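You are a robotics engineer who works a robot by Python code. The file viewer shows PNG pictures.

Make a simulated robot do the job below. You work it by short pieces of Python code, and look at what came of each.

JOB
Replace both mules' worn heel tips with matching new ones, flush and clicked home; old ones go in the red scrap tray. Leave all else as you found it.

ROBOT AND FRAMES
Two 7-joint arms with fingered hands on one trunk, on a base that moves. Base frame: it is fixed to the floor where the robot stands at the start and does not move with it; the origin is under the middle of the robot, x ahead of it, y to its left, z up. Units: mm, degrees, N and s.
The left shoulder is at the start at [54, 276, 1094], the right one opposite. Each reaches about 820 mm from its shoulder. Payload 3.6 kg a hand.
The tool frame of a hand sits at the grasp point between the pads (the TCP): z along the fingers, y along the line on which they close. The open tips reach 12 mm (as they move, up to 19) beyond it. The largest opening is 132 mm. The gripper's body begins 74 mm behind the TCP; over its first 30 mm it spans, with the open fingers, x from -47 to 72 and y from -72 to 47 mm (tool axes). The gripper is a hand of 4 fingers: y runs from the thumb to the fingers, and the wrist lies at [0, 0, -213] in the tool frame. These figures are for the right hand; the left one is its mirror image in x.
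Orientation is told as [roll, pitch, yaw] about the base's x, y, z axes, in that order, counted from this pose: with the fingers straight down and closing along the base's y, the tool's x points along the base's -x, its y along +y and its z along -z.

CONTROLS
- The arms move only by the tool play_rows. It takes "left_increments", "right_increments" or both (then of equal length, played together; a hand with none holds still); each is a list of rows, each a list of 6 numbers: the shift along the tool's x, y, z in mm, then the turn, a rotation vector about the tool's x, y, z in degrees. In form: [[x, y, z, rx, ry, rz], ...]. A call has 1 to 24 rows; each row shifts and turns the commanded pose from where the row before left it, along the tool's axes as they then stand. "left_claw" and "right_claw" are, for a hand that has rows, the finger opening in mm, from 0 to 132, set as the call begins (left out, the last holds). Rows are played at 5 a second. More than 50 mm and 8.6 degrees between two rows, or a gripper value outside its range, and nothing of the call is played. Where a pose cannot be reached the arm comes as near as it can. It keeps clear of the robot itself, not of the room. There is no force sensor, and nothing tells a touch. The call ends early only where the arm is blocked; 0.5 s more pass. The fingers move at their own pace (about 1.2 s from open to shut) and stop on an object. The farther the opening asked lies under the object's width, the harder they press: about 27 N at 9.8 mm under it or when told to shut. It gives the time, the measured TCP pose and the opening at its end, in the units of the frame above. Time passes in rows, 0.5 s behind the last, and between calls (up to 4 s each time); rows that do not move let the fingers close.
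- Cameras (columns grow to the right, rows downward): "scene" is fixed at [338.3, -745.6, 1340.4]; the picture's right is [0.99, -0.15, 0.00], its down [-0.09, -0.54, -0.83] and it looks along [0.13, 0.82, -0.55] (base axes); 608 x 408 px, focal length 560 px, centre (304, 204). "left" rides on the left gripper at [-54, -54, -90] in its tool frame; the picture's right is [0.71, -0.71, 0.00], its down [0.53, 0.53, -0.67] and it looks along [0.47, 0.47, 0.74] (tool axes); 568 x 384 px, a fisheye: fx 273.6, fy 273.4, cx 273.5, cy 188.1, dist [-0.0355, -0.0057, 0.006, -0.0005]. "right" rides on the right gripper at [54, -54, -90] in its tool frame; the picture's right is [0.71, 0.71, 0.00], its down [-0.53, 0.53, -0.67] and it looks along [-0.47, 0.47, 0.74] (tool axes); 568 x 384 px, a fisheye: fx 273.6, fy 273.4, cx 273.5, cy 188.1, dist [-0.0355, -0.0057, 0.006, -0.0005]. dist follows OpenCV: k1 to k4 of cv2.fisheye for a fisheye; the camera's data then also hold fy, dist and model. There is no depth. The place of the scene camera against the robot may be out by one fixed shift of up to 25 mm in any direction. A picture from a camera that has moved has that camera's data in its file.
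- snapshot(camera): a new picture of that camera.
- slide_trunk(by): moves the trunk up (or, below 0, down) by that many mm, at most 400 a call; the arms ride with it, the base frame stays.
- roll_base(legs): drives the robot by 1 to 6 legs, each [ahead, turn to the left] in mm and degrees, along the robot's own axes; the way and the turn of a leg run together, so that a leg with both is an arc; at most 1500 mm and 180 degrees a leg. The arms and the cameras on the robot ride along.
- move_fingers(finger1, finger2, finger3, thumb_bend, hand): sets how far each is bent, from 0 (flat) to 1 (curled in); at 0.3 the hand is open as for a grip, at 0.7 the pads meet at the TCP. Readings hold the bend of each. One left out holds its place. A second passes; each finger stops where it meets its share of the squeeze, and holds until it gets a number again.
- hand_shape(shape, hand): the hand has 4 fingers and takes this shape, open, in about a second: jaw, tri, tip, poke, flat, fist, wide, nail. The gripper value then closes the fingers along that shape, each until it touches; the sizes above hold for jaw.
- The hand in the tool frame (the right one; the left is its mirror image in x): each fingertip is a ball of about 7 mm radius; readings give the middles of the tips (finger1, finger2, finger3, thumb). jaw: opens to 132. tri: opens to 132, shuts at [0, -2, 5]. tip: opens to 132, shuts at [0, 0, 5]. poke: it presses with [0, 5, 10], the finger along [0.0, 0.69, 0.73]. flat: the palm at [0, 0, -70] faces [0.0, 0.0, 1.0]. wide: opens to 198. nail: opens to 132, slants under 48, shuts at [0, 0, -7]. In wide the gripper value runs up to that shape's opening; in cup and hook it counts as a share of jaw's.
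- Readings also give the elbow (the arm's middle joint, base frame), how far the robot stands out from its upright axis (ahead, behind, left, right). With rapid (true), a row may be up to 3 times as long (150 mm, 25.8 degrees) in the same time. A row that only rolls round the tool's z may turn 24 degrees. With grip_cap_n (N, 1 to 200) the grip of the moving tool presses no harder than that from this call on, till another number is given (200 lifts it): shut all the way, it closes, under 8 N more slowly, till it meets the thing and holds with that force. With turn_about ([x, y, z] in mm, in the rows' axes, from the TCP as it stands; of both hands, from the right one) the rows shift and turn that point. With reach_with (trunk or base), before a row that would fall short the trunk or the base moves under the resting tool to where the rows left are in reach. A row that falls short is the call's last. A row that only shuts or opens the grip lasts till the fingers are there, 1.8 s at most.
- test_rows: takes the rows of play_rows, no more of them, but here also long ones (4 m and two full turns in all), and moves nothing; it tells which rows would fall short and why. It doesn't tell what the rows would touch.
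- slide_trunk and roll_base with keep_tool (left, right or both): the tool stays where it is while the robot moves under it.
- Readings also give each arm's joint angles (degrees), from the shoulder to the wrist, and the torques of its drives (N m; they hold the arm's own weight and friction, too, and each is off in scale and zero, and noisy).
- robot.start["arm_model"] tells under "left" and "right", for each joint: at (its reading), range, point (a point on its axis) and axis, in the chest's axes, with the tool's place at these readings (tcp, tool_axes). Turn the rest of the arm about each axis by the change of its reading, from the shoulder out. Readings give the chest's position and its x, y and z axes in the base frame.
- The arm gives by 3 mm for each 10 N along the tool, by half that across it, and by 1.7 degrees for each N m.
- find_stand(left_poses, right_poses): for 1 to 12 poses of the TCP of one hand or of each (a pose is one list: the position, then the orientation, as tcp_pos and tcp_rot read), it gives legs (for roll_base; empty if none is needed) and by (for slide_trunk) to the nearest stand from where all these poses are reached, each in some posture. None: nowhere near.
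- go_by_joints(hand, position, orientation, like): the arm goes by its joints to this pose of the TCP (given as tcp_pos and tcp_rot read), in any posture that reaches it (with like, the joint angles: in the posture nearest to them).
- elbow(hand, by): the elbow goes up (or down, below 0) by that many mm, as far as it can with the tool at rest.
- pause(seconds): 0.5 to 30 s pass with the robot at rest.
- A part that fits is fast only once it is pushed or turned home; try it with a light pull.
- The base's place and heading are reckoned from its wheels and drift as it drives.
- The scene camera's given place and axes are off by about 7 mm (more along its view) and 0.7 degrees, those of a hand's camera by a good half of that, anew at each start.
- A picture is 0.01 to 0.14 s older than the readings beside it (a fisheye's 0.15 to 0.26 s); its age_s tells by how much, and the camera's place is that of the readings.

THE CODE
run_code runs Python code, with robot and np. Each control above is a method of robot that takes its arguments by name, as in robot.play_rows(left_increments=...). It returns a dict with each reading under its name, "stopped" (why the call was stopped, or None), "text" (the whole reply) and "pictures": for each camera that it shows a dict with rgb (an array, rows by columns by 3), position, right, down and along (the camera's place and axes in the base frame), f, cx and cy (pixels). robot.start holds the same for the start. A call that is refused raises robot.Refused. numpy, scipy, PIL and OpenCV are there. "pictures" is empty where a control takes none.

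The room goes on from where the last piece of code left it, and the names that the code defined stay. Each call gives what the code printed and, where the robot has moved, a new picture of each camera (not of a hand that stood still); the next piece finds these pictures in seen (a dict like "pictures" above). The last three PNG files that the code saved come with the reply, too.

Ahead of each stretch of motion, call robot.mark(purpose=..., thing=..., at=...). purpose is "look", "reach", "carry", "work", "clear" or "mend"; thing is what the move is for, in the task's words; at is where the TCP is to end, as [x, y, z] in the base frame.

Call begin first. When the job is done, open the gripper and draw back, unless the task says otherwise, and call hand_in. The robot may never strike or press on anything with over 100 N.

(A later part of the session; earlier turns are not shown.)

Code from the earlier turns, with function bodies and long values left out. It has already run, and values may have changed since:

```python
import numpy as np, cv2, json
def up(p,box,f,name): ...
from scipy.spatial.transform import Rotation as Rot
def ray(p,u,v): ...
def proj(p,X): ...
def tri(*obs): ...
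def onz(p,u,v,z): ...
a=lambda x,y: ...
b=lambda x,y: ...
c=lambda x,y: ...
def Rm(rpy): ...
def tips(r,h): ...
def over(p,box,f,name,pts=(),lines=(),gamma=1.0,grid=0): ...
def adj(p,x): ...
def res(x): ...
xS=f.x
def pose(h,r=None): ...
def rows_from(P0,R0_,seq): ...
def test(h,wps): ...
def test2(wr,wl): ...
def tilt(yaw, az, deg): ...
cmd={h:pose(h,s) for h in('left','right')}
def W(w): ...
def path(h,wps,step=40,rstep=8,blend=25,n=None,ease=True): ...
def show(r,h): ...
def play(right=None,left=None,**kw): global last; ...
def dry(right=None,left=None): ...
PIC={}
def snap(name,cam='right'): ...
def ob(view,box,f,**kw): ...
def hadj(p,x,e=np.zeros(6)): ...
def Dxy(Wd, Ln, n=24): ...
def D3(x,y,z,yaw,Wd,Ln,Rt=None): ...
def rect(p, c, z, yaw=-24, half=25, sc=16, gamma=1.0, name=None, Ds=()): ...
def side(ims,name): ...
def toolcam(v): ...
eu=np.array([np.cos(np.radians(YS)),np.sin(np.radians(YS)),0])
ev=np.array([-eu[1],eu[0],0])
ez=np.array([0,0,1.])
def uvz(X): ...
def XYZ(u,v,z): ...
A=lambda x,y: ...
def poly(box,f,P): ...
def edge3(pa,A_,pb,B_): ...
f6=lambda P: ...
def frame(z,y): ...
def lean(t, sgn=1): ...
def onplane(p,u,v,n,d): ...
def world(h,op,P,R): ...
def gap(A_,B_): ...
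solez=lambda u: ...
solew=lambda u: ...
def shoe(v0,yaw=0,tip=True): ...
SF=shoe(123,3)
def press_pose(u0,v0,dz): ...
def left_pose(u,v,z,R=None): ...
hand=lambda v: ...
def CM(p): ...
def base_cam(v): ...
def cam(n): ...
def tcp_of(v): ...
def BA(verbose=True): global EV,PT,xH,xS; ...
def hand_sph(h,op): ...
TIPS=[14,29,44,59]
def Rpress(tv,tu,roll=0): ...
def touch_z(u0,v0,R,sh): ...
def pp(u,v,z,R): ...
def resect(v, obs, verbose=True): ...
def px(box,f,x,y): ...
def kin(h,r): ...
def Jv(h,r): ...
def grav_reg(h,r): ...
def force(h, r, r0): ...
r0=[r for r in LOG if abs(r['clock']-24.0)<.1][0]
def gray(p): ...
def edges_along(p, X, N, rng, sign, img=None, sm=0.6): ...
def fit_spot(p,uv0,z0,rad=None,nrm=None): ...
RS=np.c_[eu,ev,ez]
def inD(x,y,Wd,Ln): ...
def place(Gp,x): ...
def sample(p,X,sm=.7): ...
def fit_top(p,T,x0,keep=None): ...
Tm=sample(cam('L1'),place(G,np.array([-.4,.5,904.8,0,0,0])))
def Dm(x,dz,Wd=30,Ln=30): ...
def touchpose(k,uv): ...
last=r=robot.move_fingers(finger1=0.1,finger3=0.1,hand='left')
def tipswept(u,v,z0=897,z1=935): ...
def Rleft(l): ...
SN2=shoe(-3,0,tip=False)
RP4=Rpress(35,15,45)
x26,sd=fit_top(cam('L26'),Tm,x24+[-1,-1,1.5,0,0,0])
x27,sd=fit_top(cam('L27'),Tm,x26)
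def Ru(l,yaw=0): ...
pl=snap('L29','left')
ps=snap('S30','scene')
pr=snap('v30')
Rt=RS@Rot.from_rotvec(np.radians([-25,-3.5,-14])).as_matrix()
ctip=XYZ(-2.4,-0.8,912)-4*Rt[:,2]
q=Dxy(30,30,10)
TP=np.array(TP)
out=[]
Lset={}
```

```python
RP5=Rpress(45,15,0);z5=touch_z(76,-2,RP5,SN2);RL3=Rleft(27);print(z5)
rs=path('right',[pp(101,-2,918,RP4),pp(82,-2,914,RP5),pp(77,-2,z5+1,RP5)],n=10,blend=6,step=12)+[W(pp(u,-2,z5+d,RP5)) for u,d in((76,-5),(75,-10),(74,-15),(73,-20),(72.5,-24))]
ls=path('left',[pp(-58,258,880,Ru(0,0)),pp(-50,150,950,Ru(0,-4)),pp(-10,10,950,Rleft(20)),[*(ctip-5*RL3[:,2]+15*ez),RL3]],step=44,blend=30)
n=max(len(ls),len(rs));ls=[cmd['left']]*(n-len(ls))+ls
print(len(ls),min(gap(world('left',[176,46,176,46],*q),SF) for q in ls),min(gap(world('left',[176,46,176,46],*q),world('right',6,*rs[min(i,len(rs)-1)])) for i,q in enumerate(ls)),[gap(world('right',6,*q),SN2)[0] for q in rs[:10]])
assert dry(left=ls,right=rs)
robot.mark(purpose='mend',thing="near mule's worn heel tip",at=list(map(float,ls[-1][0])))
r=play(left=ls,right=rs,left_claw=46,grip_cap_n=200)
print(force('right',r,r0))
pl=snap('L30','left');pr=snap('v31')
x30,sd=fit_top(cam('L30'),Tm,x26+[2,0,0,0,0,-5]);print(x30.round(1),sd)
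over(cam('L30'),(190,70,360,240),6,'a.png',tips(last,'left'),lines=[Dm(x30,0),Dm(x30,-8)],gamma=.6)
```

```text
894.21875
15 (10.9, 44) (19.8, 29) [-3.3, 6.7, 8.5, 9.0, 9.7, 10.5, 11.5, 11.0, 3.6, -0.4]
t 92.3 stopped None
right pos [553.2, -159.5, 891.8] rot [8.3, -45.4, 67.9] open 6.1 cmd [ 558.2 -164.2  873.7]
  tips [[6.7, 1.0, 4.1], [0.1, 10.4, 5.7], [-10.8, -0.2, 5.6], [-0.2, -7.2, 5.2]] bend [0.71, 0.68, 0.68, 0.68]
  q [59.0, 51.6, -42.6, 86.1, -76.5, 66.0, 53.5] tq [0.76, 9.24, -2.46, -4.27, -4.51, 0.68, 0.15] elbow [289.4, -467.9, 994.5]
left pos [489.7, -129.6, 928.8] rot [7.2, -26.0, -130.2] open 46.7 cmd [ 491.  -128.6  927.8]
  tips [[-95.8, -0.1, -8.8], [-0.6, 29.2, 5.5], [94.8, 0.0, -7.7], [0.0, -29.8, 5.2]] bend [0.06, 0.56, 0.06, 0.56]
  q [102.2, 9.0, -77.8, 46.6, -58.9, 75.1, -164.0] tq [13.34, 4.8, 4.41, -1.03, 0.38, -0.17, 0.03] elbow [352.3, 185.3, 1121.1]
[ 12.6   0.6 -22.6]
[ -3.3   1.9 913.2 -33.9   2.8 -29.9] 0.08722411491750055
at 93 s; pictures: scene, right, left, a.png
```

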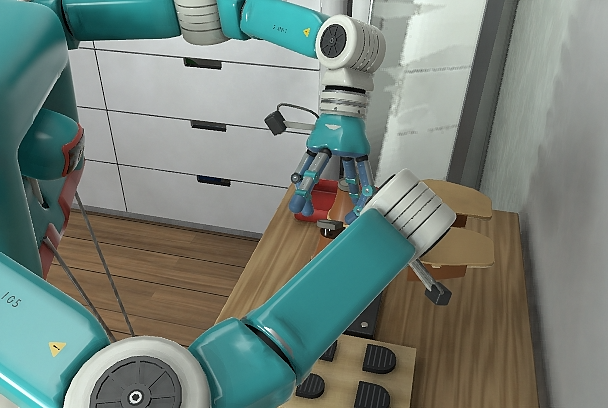

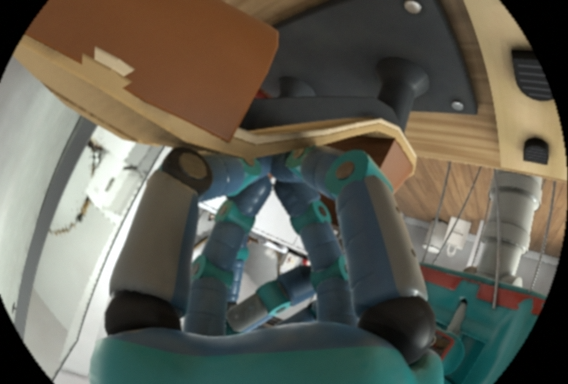

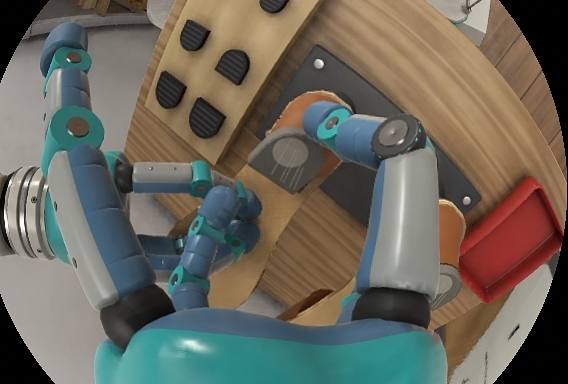

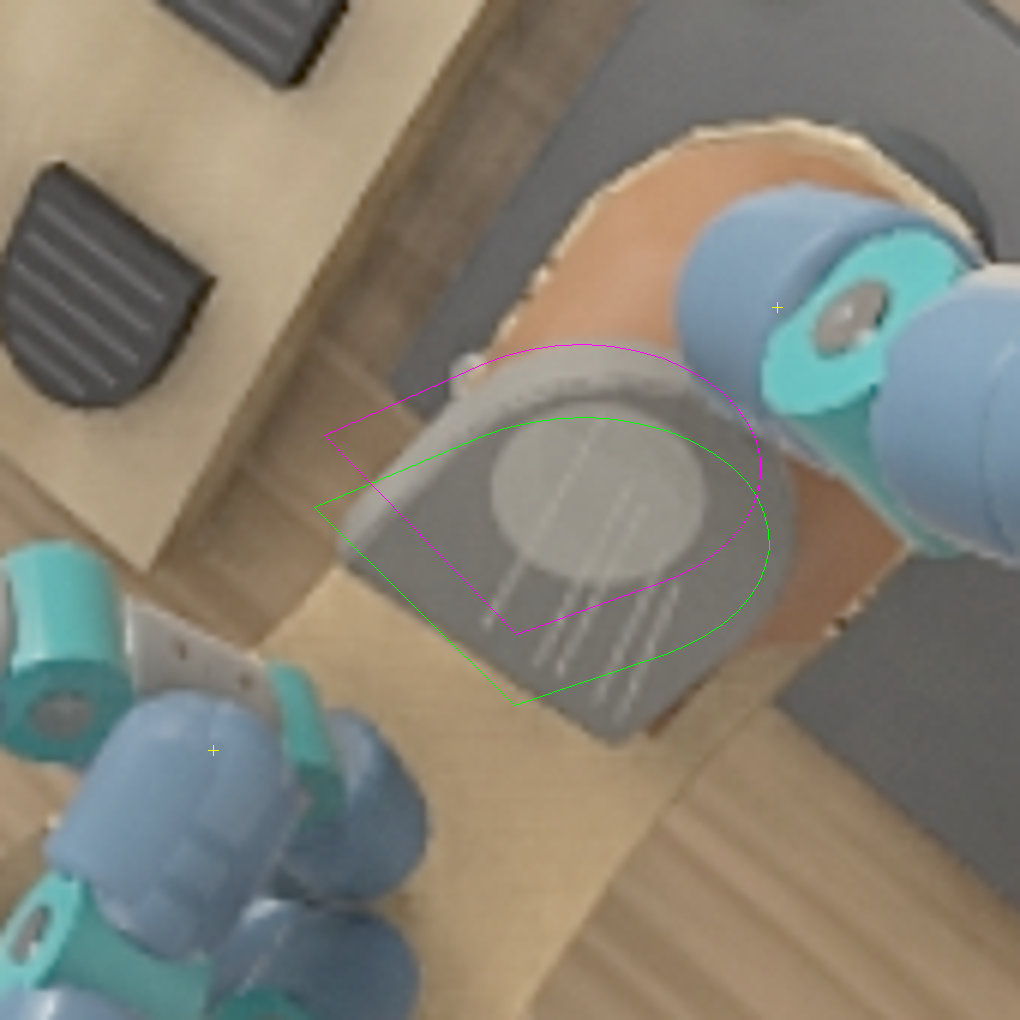

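```python
def fit_multi(p,starts):
    return min((fit_top(p,Tm,np.array(x0,float)) for x0 in starts),key=lambda t:t[1])
x30,sd=fit_multi(cam('L30'),[[u,v,911,-24,-3,y] for u in(-2,0,2) for v in(2,4) for y in(-10,)]);print(x30.round(1),sd)
over(cam('L30'),(190,70,360,240),6,'a.png',tips(last,'left'),lines=[Dm(x30,0),Dm(x30,-8)],gamma=.6)
```

```text
[ -2.5   3.3 909.7 -25.3  -4.2 -10. ] 0.022392332907765017
at 93 s; pictures: a.png
```

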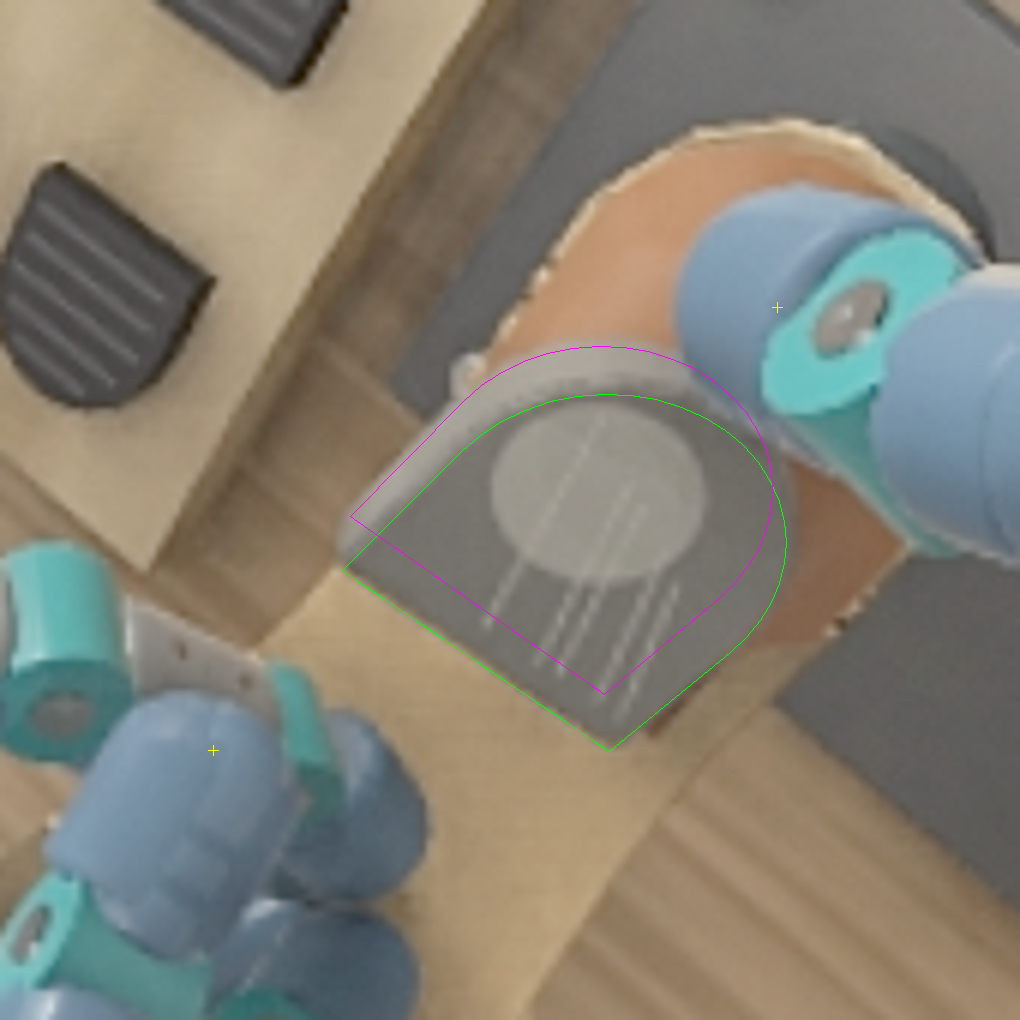

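```python
x28,sd=fit_multi(cam('L28'),[x27]);print('before',x28.round(1))
def rel(k,x):
    P,R=tcp_of(k);ft=np.array(PIC[k]['r']['left_fingertips']);Rx=RS@Rot.from_rotvec(np.radians(x[3:])).as_matrix()
    return [(Rx.T@(P+R@ft[i]-XYZ(*x[:3]))).round(1) for i in(1,3)]
print('pads in tip frame, before',rel('L28',x28))
Rt=RS@Rot.from_rotvec(np.radians([-25.3,-4.0,-10])).as_matrix();RL3=Rleft(26)
ctip=XYZ(-3.2,2.8,911)-4*Rt[:,2];cg=ctip+2.5*Rt[:,1]
bias=np.array([-0.7,-1.2,2.5])
g=[*(cg-4.5*RL3[:,2]-bias),RL3]
r=play(left=path('left',[g],n=3)+[W(g)]);rl0=r
pl=snap('L31','left')
x31,sd=fit_multi(cam('L31'),[x30]);print(x31.round(1),sd,rel('L31',x31))
over(cam('L31'),(190,70,360,240),5,'a.png',tips(last,'left'),lines=[Dm(x31,0),Dm(x31,-8)],gamma=.6)
```

```text
before [ -2.4  -0.5 910.5 -23.7  -8.1 -14.4]
pads in tip frame, before [array([19.1,  2. , -4.3]), array([-21. ,  -2.4,  -2.7])]
t 93.8 stopped None
left pos [490.7, -122.5, 910.9] rot [7.0, -25.7, -125.9] open 46.7 cmd [ 493.6 -122.1  907.9]
  tips [[-95.8, -0.1, -8.8], [-0.6, 29.2, 5.5], [94.8, 0.0, -7.7], [0.0, -29.8, 5.2]] bend [0.06, 0.56, 0.06, 0.56]
  q [100.3, 11.4, -79.5, 51.8, -60.7, 70.8, -158.6] tq [13.05, 4.64, 4.66, -1.63, 0.38, -0.18, 0.02] elbow [358.6, 200.1, 1109.3]
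[ -4.3   3.2 910.7 -24.9  -6.8 -14.9] 0.024822827196943918 [array([28.7,  4.1, -5.2]), array([-30.1,  -0.5,  -3.5])]
at 94 s; pictures: scene, left, a.png
```

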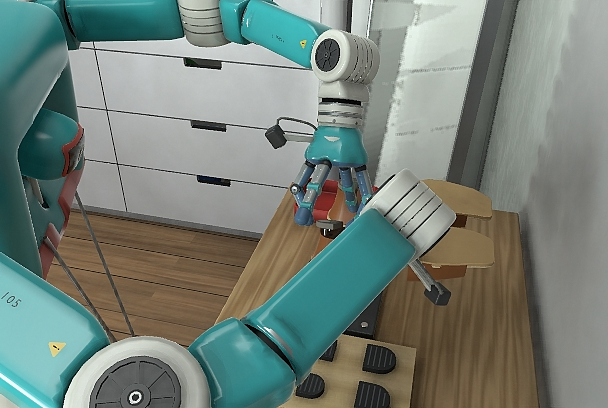

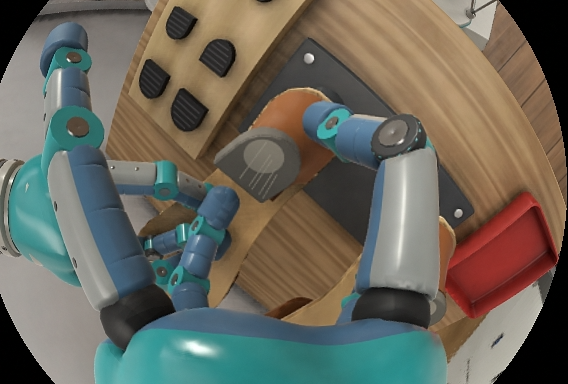

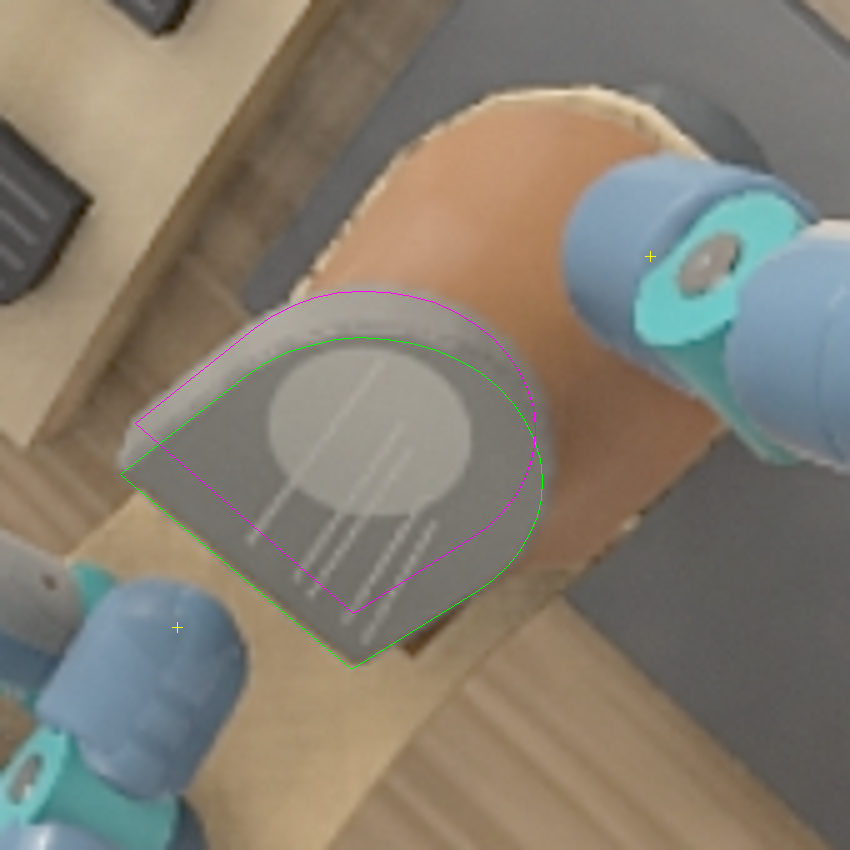

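```python
robot.mark(purpose='work',thing="near mule's worn heel tip",at=list(map(float,cmd['left'][0])))
r=play(left=[cmd['left']],left_claw=0)
pl=snap('L32','left')
x32,sd=fit_multi(cam('L32'),[x31,x30]);print(x32.round(1),sd,rel('L32',x32),force('left',r,rl0))
over(cam('L32'),(190,70,360,240),5,'a.png',tips(last,'left'),lines=[Dm(x32,0),Dm(x32,-8)],gamma=.6)
```

```text
t 95.5 stopped None
left pos [490.6, -122.6, 910.4] rot [7.0, -25.5, -126.2] open 29.9 cmd [ 493.6 -122.1  907.9]
  tips [[-86.7, -0.7, -2.5], [-0.2, 18.8, 4.4], [86.0, 0.2, -1.4], [0.2, -20.3, 3.3]] bend [0.16, 0.63, 0.15, 0.61]
  q [100.2, 11.3, -79.5, 51.8, -60.7, 70.7, -158.8] tq [13.64, 5.19, 5.42, -1.63, 0.64, -0.42, 0.09] elbow [358.6, 200.1, 1109.3]
[ -4.9   1.8 911.3 -24.   -9.1 -16.8] 0.02445444377525328 [array([18.2,  4.9, -4.7]), array([-20.6,   0.4,  -1.4])] [ 0.3 -0.4  2. ]
at 96 s; pictures: scene, left, a.png
```

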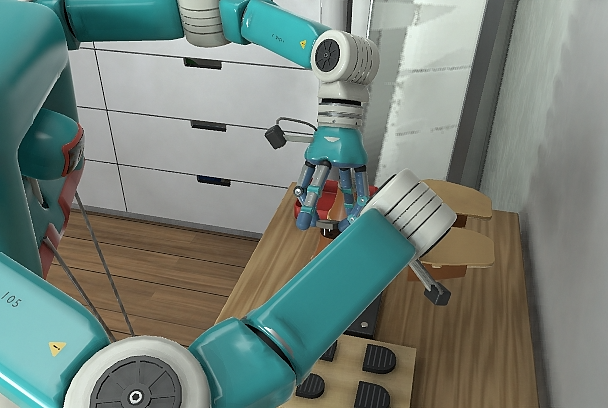

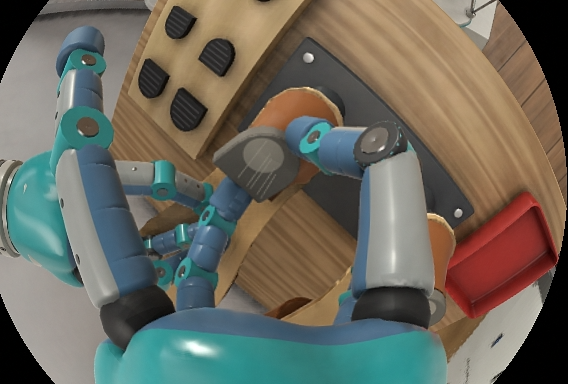

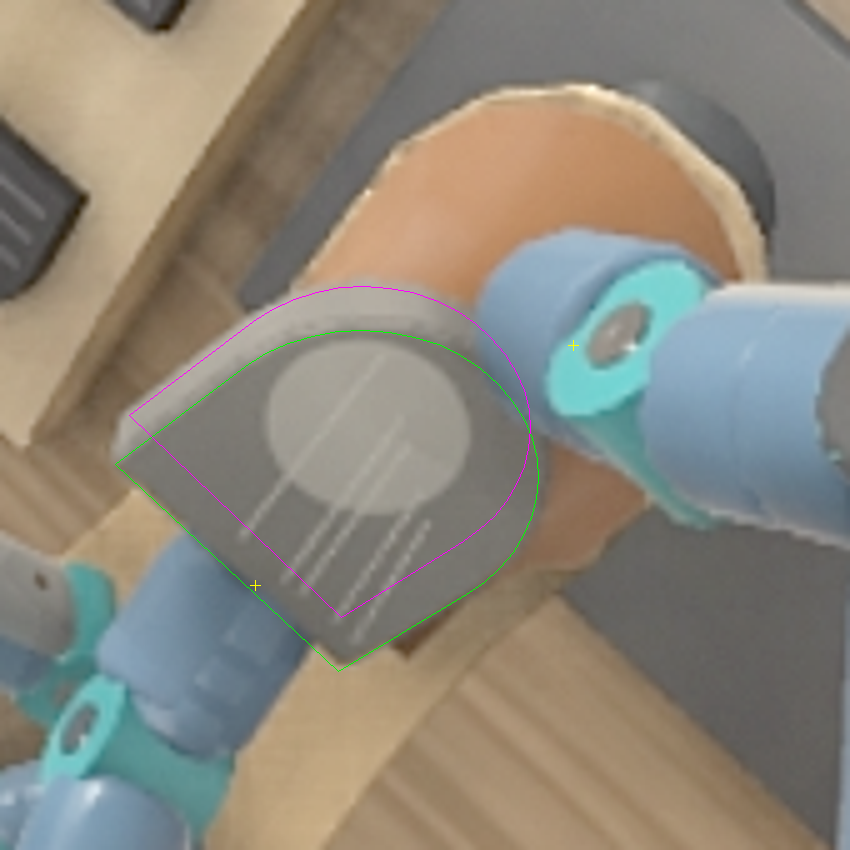

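```python
dirp=(0.3*ev+0.95*ez);P0,R0_=cmd['left']
g=[*(P0+8*dirp),R0_]
robot.mark(purpose='work',thing="near mule's worn heel tip",at=list(map(float,g[:3])))
r=play(left=path('left',[g],n=4,ease=False))
pl=snap('L33','left');ps=snap('S33','scene')
x33,sd=fit_multi(cam('L33'),[x32+[0,1,dz,0,0,0] for dz in(2,4,7)]);print(x33.round(1),sd,rel('L33',x33),force('left',r,rl0),force('right',r,r0))
over(cam('L33'),(190,70,360,240),5,'a.png',tips(last,'left'),lines=[Dm(x33,0),Dm(x33,-8)],gamma=.6)
over(ps,(295,185,375,255),10,'b.png',gamma=.7)
```

```text
t 96.6 stopped None
left pos [492.8, -121.2, 913.2] rot [6.8, -25.4, -126.2] open 29.6 cmd [ 494.6 -120.   915.5]
  tips [[-75.6, 0.1, 4.2], [-0.2, 18.8, 4.4], [78.0, -0.5, 2.1], [0.2, -20.3, 3.3]] bend [0.27, 0.63, 0.25, 0.61]
  q [100.5, 11.4, -79.4, 51.6, -60.7, 71.2, -158.9] tq [18.05, 7.26, 8.56, -2.02, 1.87, -0.17, 0.15] elbow [355.0, 202.4, 1113.2]
[ -3.2   4.1 912.3 -24.2  -7.8 -16.7] 0.024744695812436296 [array([17.8,  4.7, -3.5]), array([-21. ,   0.5,  -0.9])] [-3.8  1.2 13.7] [ 15.1  -0.1 -24.7]
at 97 s; pictures: scene, a.png, b.png
```

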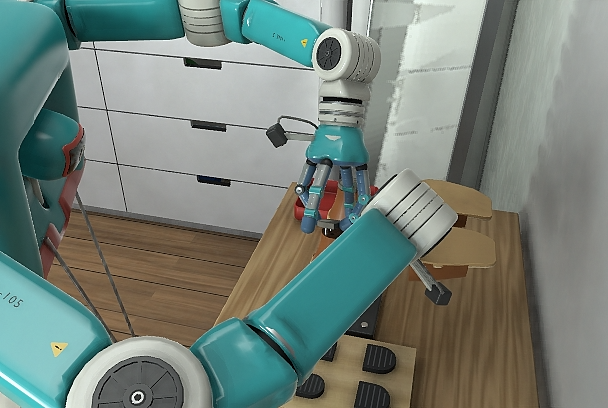

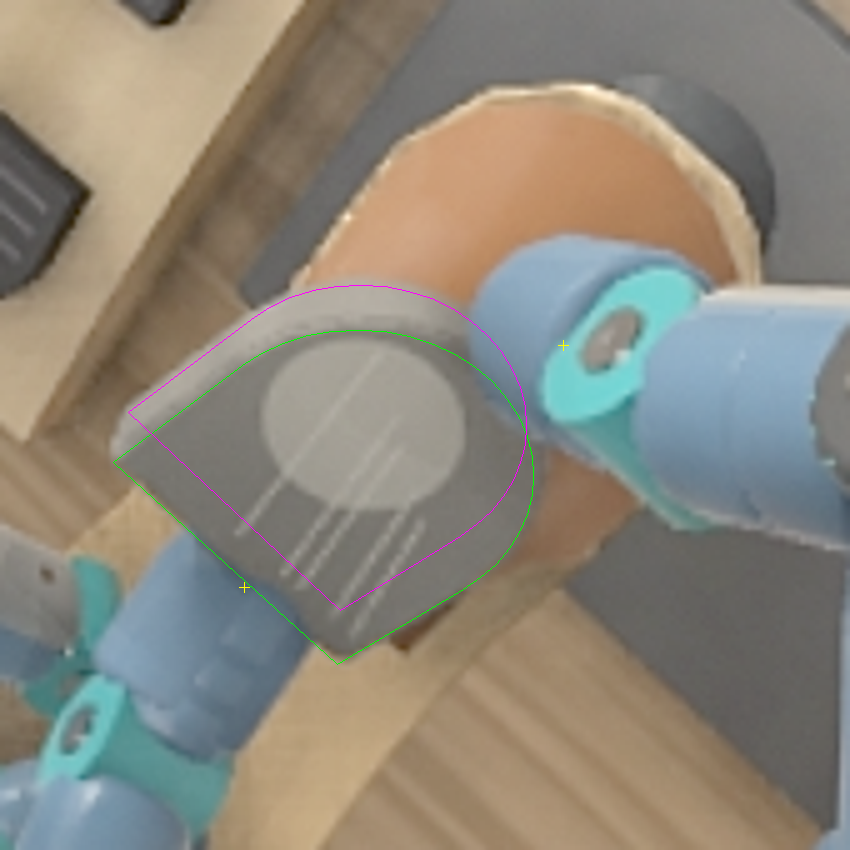

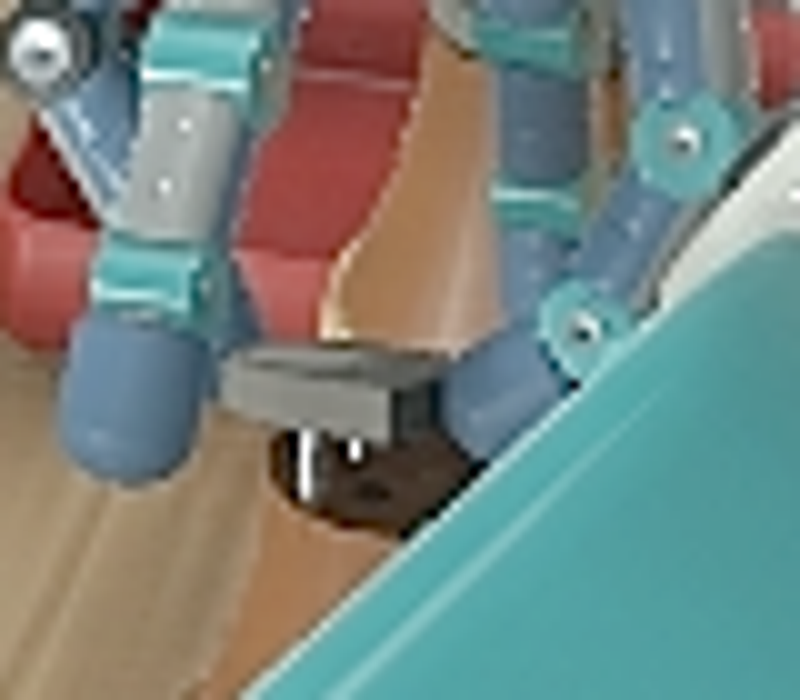

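```python
piv=XYZ(0.4,1.2,893);Pb=cmd['left'][0]-2.0*dirp;Rb=cmd['left'][1]
def rock(deg,up=0,yaw=0,roll=0):
    Q=Rot.from_rotvec(np.radians(ev*deg+ez*yaw+eu*roll)).as_matrix()
    off=6*dirp
    return (piv+Q@(Pb-off-piv)+off+up*dirp,Q@Rb)
seq=[rock(d) for d in(-3,-8,-13,-18)]
Rw=world('right',6,*pose('right'));print([(gap(world('left',[140,26,140,26],*q),Rw)[0],gap(world('left',[140,26,140,26],*q),SF)[0]) for q in seq+[rock(5)]])
assert dry(left=seq)
r=play(left=seq)
pl=snap('L34','left');ps=snap('S34','scene')
print(force('left',r,rl0),force('right',r,r0))
side([over(cam(k),(190,90,350,240),4,None,gamma=.7) for k in('L33','L34')],'a.png')
side([over(PIC[k],(295,185,375,255),8,None,gamma=.7) for k in('S33','S34')],'b.png')
```

```text
[(18.3, 21.4), (22.1, 21.4), (23.3, 21.4), (24.5, 21.5), (11.7, 21.4)]
t 97.8 stopped None
left pos [489.8, -119.5, 914.1] rot [25.7, -20.5, -133.0] open 27.2 cmd [ 490.3 -118.7  911.9]
  tips [[-75.6, 0.1, 4.2], [0.3, 18.1, 5.1], [75.5, 0.3, 4.4], [-0.1, -16.3, 2.7]] bend [0.27, 0.63, 0.28, 0.62]
  q [102.0, 22.9, -85.9, 77.9, -73.8, 48.0, -146.5] tq [14.39, 3.55, 7.99, -0.7, 0.57, -0.96, -0.12] elbow [363.0, 256.2, 1137.6]
[-1.8 -2.6  4.2] [ 14.1   1.1 -24.6]
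at 98 s; pictures: scene, left, a.png, b.png
```

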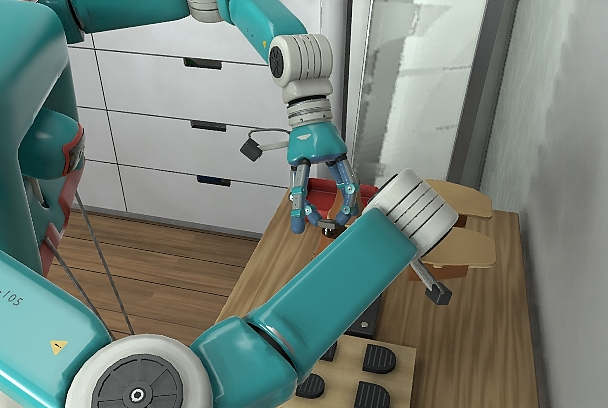

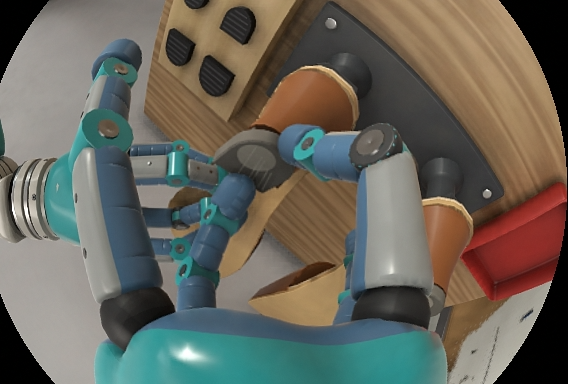

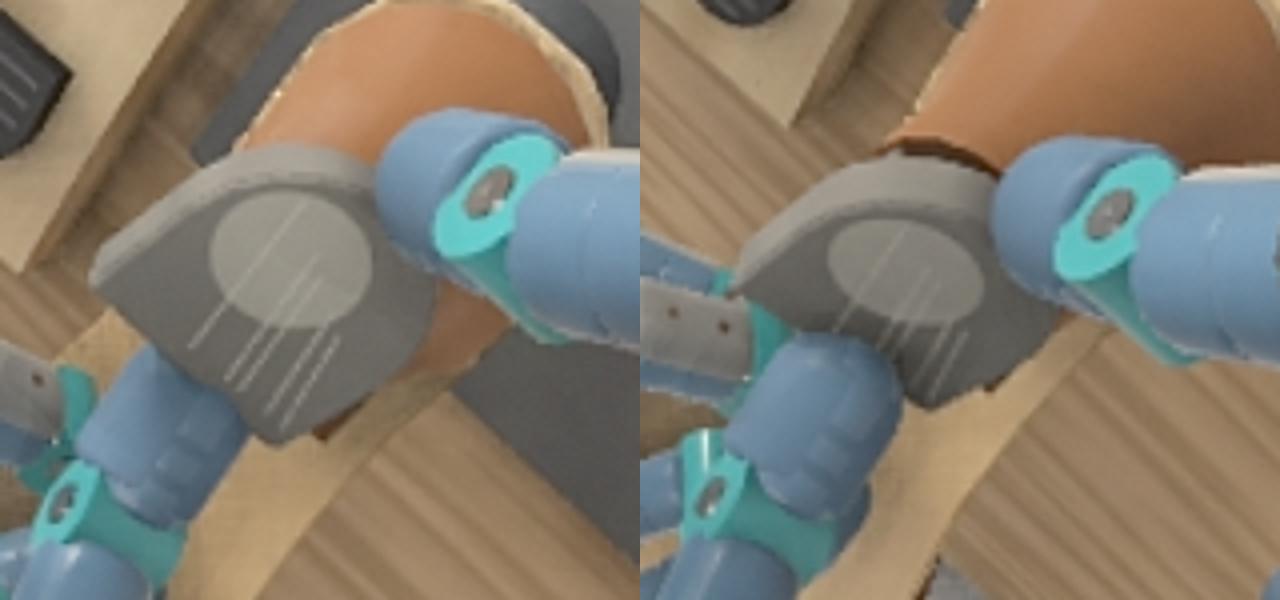

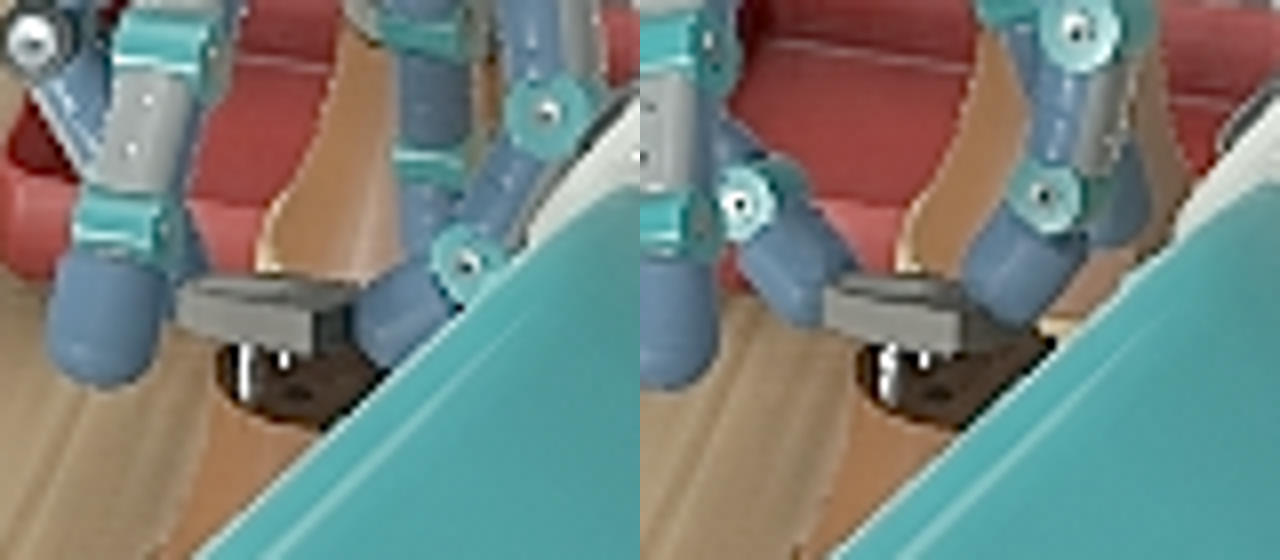

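```python
q=cam('v30');B_=(400,112)
for z in(897.,):
  for nm,uv in(('near corner',(430,150)),('far corner',(10,472)),('near hole',(590,245)),('far hole',(400,385)),('far pin foot',(535,285)),('near pin end',(835,195))):
    print(nm,uvz(onz(q,*px(B_,16,*uv),z)))
q=cam('v27');B_=(390,105)
for nm,uv in(('near corner',(268,113)),('far corner',(62,265)),('near hole',(340,160)),('far hole',(258,222)),('far pin foot',(308,177)),('near pin end',(433,133))):
    print('v27',nm,uvz(onz(q,*px(B_,7,*uv),897.)))
def Scam(k): return adj(PIC[k],xS)
q=Scam('S33');B_=(295,185)
for nm,uv in(('near hole',(372,490)),('far pin foot',(356,460)),('near pin end',(307,500)),('rear rim',(270,460))):
    print('S33',nm,uvz(onz(q,*px(B_,10,*uv),899.)))
x34,sd=fit_multi(cam('L34'),[x33+[du,dv,dz,0,0,0] for du in(0,2) for dv in(0,2) for dz in(-1,1)]);print(x34.round(1),sd,rel('L34',x34))
xx=x27+[-.7,-.5,1.2,0,0,0]
pins=[place(np.array([[0,s_*6.5,-8],[0,s_*6.5,-20]]),xx) for s_ in(-1,1)]
print([[uvz(a_) for a_ in p_] for p_ in pins])
over(cam('v28'),(400,100,480,170),13,'a.png',lines=[Dm(xx,0),Dm(xx,-8)]+pins,gamma=.6)
```

```text
near corner [ 16.8 -14.3 897. ]
far corner [ 16.3  14.8 897. ]
near hole [  1.5  -5.9 897. ]
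far hole [  0.9   7.7 897. ]
far pin foot [  1.4  -2.2 897. ]
near pin end [ -8.6 -10.4 897. ]
v27 near corner [ 16.2 -15.7 897. ]
v27 far corner [ 16.7  15.5 897. ]
v27 near hole [ -0.5  -6.1 897. ]
v27 far hole [ -1.5   7.7 897. ]
v27 far pin foot [  0.6  -2.6 897. ]
v27 near pin end [ -7.8 -11.7 897. ]
S33 near hole [  2.4  -7.2 899. ]
S33 far pin foot [ -1.1  -1.  899. ]
S33 near pin end [ -5.5 -11.7 899. ]
S33 rear rim [-12.3  -4.  899. ]
[ -1.9   3.  912.4 -27.5  -1.6 -17.1] 0.07410564498871629 [array([13.6,  1.7,  5. ]), array([-19.7,   2.8,  -4.1])]
[[array([ -3.1, -10.4, 906.5]), array([ -2.7, -15.3, 895.6])], [array([ -0.3,   1.2, 901.4]), array([  0.1,  -3.7, 890.4])]]
at 98 s; pictures: a.png
```

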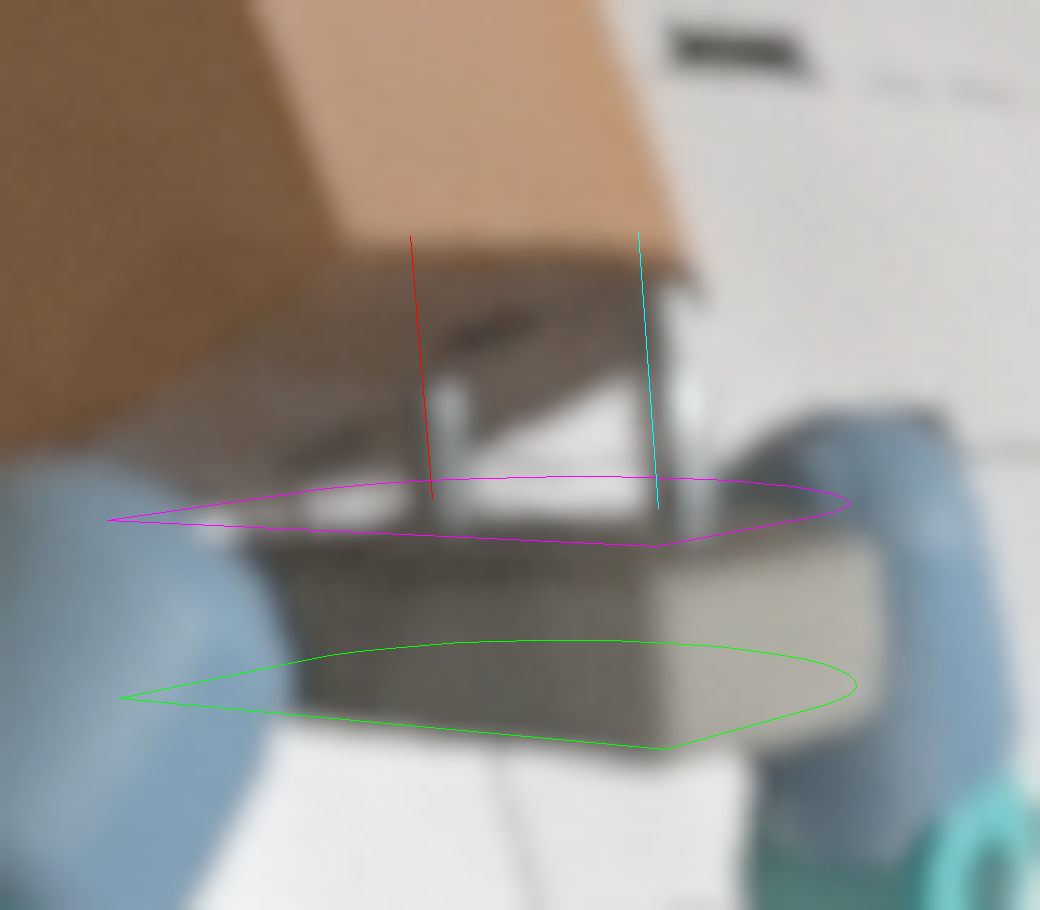

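```python
Rt=RS@Rot.from_rotvec(np.radians([-25,-5.5,-14])).as_matrix();RL3=Rleft(26)
ctip=XYZ(-3.5,3.0,911.5)-8*Rt[:,2];cg=ctip+2.0*Rt[:,1]
bias=np.array([-1.5,-0.8,2.5])
g=[*(cg-4.5*RL3[:,2]-bias),RL3]
ls=[cmd['left']]+path('left',[g],n=5)+[W(g)]
rs=[W(pp(u,-2,z5+d,RP5)) for u,d in((72,-28),(71.5,-32),(71,-36),(70.5,-40),(70,-43))]
assert dry(left=ls,right=rs)
robot.mark(purpose='mend',thing="near mule's worn heel tip",at=list(map(float,g[:3])))
r=play(left=ls,right=rs,left_claw=46);rl0=r;print(force('right',r,r0))
pl=snap('L35','left');ps=snap('S35','scene')
x35,sd=fit_multi(cam('L35'),[x31+[du,dv,0,0,0,0] for du in(0,2,4) for dv in(0,2)]);print(x35.round(1),sd,rel('L35',x35))
over(cam('L35'),(190,70,360,240),5,'a.png',tips(last,'left'),lines=[Dm(x35,0),Dm(x35,-8)],gamma=.6)
over(ps,(295,185,375,255),10,'b.png',gamma=.7)
print(gap(world('left',[176,46,176,46],*pose('left')),world('right',6,*pose('right'))))
```

```text
t 99.5 stopped stopped in row 7 (right hand): the arm was blocked; the commanded pose is now the measured one
right pos [548.9, -155.2, 892.3] rot [6.9, -45.3, 68.6] open 6.2 cmd [ 555.9 -163.2  854.7]
  tips [[14.4, 0.0, 7.4], [0.1, 10.4, 5.7], [-10.8, -0.2, 5.6], [0.4, -13.0, 7.0]] bend [0.64, 0.68, 0.68, 0.68]
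  q [58.8, 52.2, -43.2, 88.8, -78.1, 64.4, 55.6] tq [5.81, 10.87, 2.56, -3.19, -3.35, -0.04, -0.24] elbow [286.5, -467.9, 996.4]
left pos [491.5, -123.4, 908.7] rot [11.8, -24.8, -130.7] open 46.9 cmd [ 493.6 -124.3  905. ]
  tips [[-95.7, 0.2, -9.4], [-0.2, 29.8, 4.7], [92.6, -0.3, -6.6], [0.1, -30.2, 4.9]] bend [0.05, 0.56, 0.08, 0.56]
  q [100.3, 13.8, -80.9, 57.3, -61.6, 65.9, -160.1] tq [13.4, 4.06, 4.82, -0.8, 0.32, -0.3, 0.03] elbow [361.3, 214.6, 1116.7]
[ 12.   -2.3 -10.5]
[ -2.9   3.1 913.8 -24.7  -8.8 -16.7] 0.025763251059481684 [array([28. ,  4.5, -8.1]), array([-31.9,   1.6,  -8.2])]
(3.6, 29)
at 100 s; pictures: scene, right, left, a.png, b.png
```

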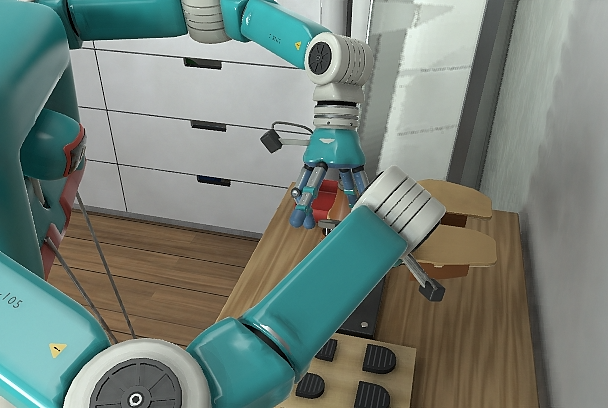

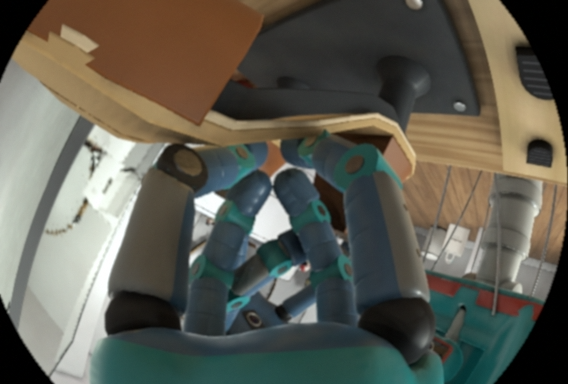

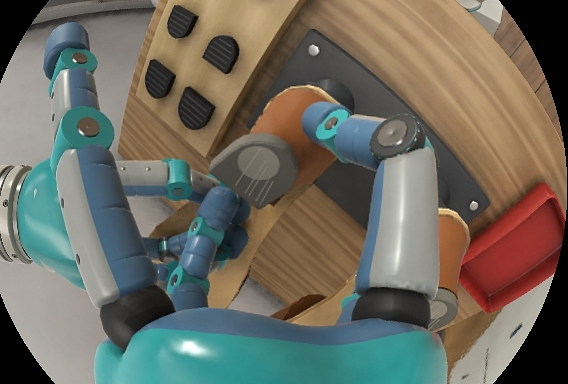

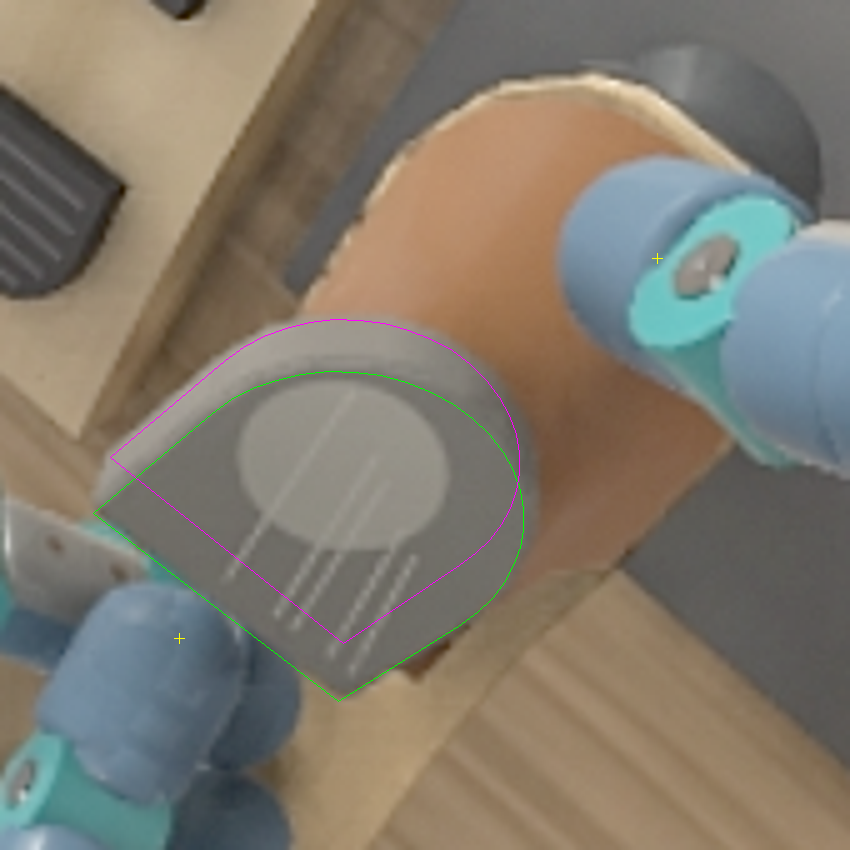

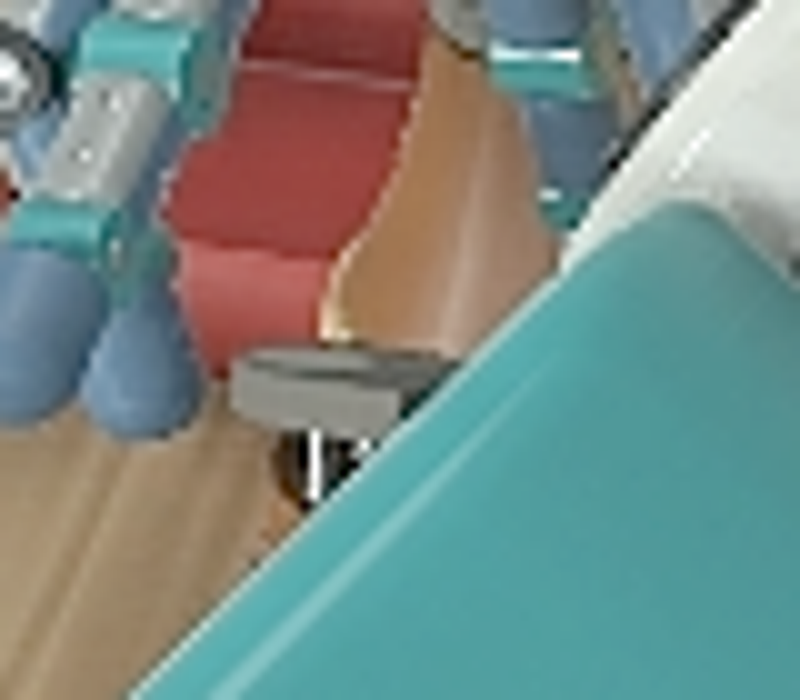

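```python
print(last['text'][:600])
P,R=pose('right');print(uvz(P+5*R[:,2]),[uvz(t) for t in tips(last,'right')])
Rw=world('right',[15,6,6,12],P,R);print(gap(Rw,TP+2*eu+3*ev))
for o in(46,26): print(gap(world('left',[150,o,150,o],*pose('left')),Rw),gap(world('left',[150,o,150,o],pose('left')[0]+15*dirp,pose('left')[1]),Rw))
ps=snap('S36','scene');pl=snap('L36','left')
x36,sd=fit_multi(cam('L36'),[x35]);print(x36.round(1),sd,rel('L36',x36),cam('L36')['position']-cam('L35')['position'])
```

```text
clock: 99.5
left_tcp_pos: [491.5, -123.4, 908.7]
left_tcp_rot: [11.8, -24.8, -130.7]
left_opening: 46.9
left_shape: tip
left_bend: [0.05, 0.56, 0.08, 0.56]
left_fingertips: [[-95.7, 0.2, -9.4], [-0.2, 29.8, 4.7], [92.6, -0.3, -6.6], [0.1, -30.2, 4.9]]
left_joint angles: [100.3, 13.8, -80.9, 57.3, -61.6, 65.9, -160.1]
left_joint torques: [13.4, 4.06, 4.82, -0.8, 0.32, -0.3, 0.03]
left_elbow: [361.3, 214.6, 1116.7]
right_tcp_pos: [548.9, -155.2, 892.3]
right_tcp_rot: [6.9, -45.3, 68.6]
right_opening: 6.2
right_shape: jaw
right_bend: [0.64, 0.68, 0.68, 0.68]
right_fingertips: [[14.4, 0.0, 7.4], [
[ 60.6   2.5 888.8] [array([ 60.7,  -6. , 876.9]), array([ 50.2,   1.5, 889.1]), array([ 60.3,  10.5, 896. ]), array([ 73.1,   5.3, 886. ])]
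Traceback (most recent call last):
  File "code86", line 4, in <module>
    Rw=world('right',[15,6,6,12],P,R);print(gap(Rw,TP+2*eu+3*ev))
                                                   ~~^~~~~
ValueError: operands could not be broadcast together with shapes (270,4) (3,)
at 100 s; pictures: none, as the robot has not moved
```

```python
print(gap(Rw,TP+np.r_[2*eu+3*ev,0]))
for o in(46,26): print(gap(world('left',[150,o,150,o],*pose('left')),Rw),gap(world('left',[150,o,150,o],pose('left')[0]+15*dirp,pose('left')[1]),Rw))
ps=snap('S36','scene');pl=snap('L36','left');pr=snap('v36')
x36,sd=fit_multi(cam('L36'),[x35]);print(x36.round(1),sd,rel('L36',x36),cam('L36')['position']-cam('L35')['position'])
print(pr['position'],uvz(tcp_of('v36')[0]),uvz(pose('right')[0]))
```

```text
(13.4, 21)
(3.6, 29) (11.2, 29)
(8.7, 19) (15.2, 21)
[ -2.9   3.1 913.8 -24.8  -8.7 -16.7] 0.02576529735759461 [array([28. ,  4.5, -8.1]), array([-31.9,   1.6,  -8.2])] [0. 0. 0.]
[ 573.5 -269.5  910.9] [ 61.4  -1.3 891.8] [ 61.3  -1.  892.3]
at 100 s; pictures: none, as the robot has not moved
```

```python
P,R=pose('right');cmd['right']=(P-[0,0,1.5],R)
P,R=pose('left');cmd['left']=(P-[-1,-.5,2.5],R)
Pr,Rr=cmd['right']
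rs=[(Pr+t*(5*eu-24*ez),Rr) for t in(.25,.5,.75,1)]
robot.mark(purpose='work',thing="near mule's worn heel tip",at=list(map(float,cmd['left'][0])))
r=play(right=rs);print(force('right',r,r0))
pl=snap('L37','left')
x37,sd=fit_multi(cam('L37'),[x35]);print(x37.round(1),sd,rel('L37',x37))
```

```text
t 101.2 stopped stopped in row 4 (right hand): the arm was blocked; the commanded pose is now the measured one
right pos [549.5, -153.7, 890.2] rot [5.6, -45.3, 69.3] open 6.1 cmd [ 553.5 -157.2  866.8]
  tips [[10.8, -0.8, 6.1], [0.6, 9.0, 4.8], [-10.8, -0.2, 5.6], [-0.2, -11.0, 4.6]] bend [0.67, 0.68, 0.68, 0.68]
  q [58.6, 52.3, -43.5, 89.5, -79.1, 63.5, 55.9] tq [6.42, 9.64, 3.07, -2.84, -2.79, -0.3, -0.26] elbow [284.0, -470.0, 995.2]
[10.7 -0.2 -9.3]
[ -1.    4.9 912.7 -27.3  -5.8 -23.4] 0.08531436572137276 [array([26.8,  6.1, -7.4]), array([-32.4,  -2.4, -12. ])]
at 101 s; pictures: scene
```

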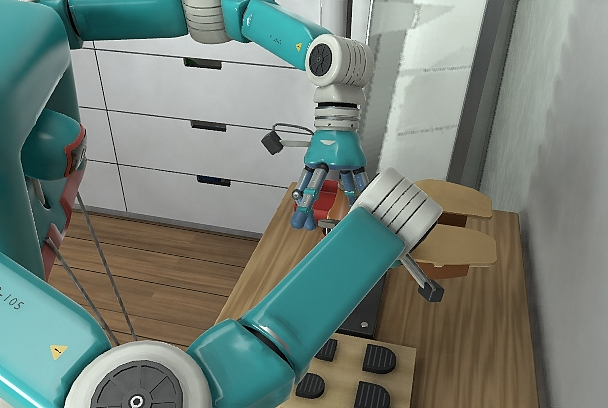

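```python
pl=snap('L37','left');pr=snap('v37');ps=snap('S37','scene')
x37,sd=fit_multi(cam('L37'),[x35+[du,dv,0,0,0,0] for du in(0,2,4) for dv in(0,2,4)]);print(x37.round(1),sd,rel('L37',x37))
over(cam('L37'),(130,50,400,290),4,'a.png',tips(last,'left'),lines=[Dm(x37,0),Dm(x37,-8)],gamma=.7)
over(pr,(0,0,568,384),2,'b.png',gamma=.8)
P,R=pose('right');print(uvz(P+5*R[:,2]),[uvz(t) for t in tips(last,'right')])
```

```text
[  0.1   5.3 910.9 -25.   -6.7 -15.7] 0.021981466337473308 [array([26.4,  1. , -7.1]), array([-33.6,  -0.3,  -9.2])]
[ 60.6   4.1 886.7] [array([ 61.7,  -2.6, 878.2]), array([ 51.7,   2.4, 887. ]), array([ 60.3,  12.1, 893.9]), array([ 71.5,   5.3, 886.4])]
at 101 s; pictures: a.png, b.png
```

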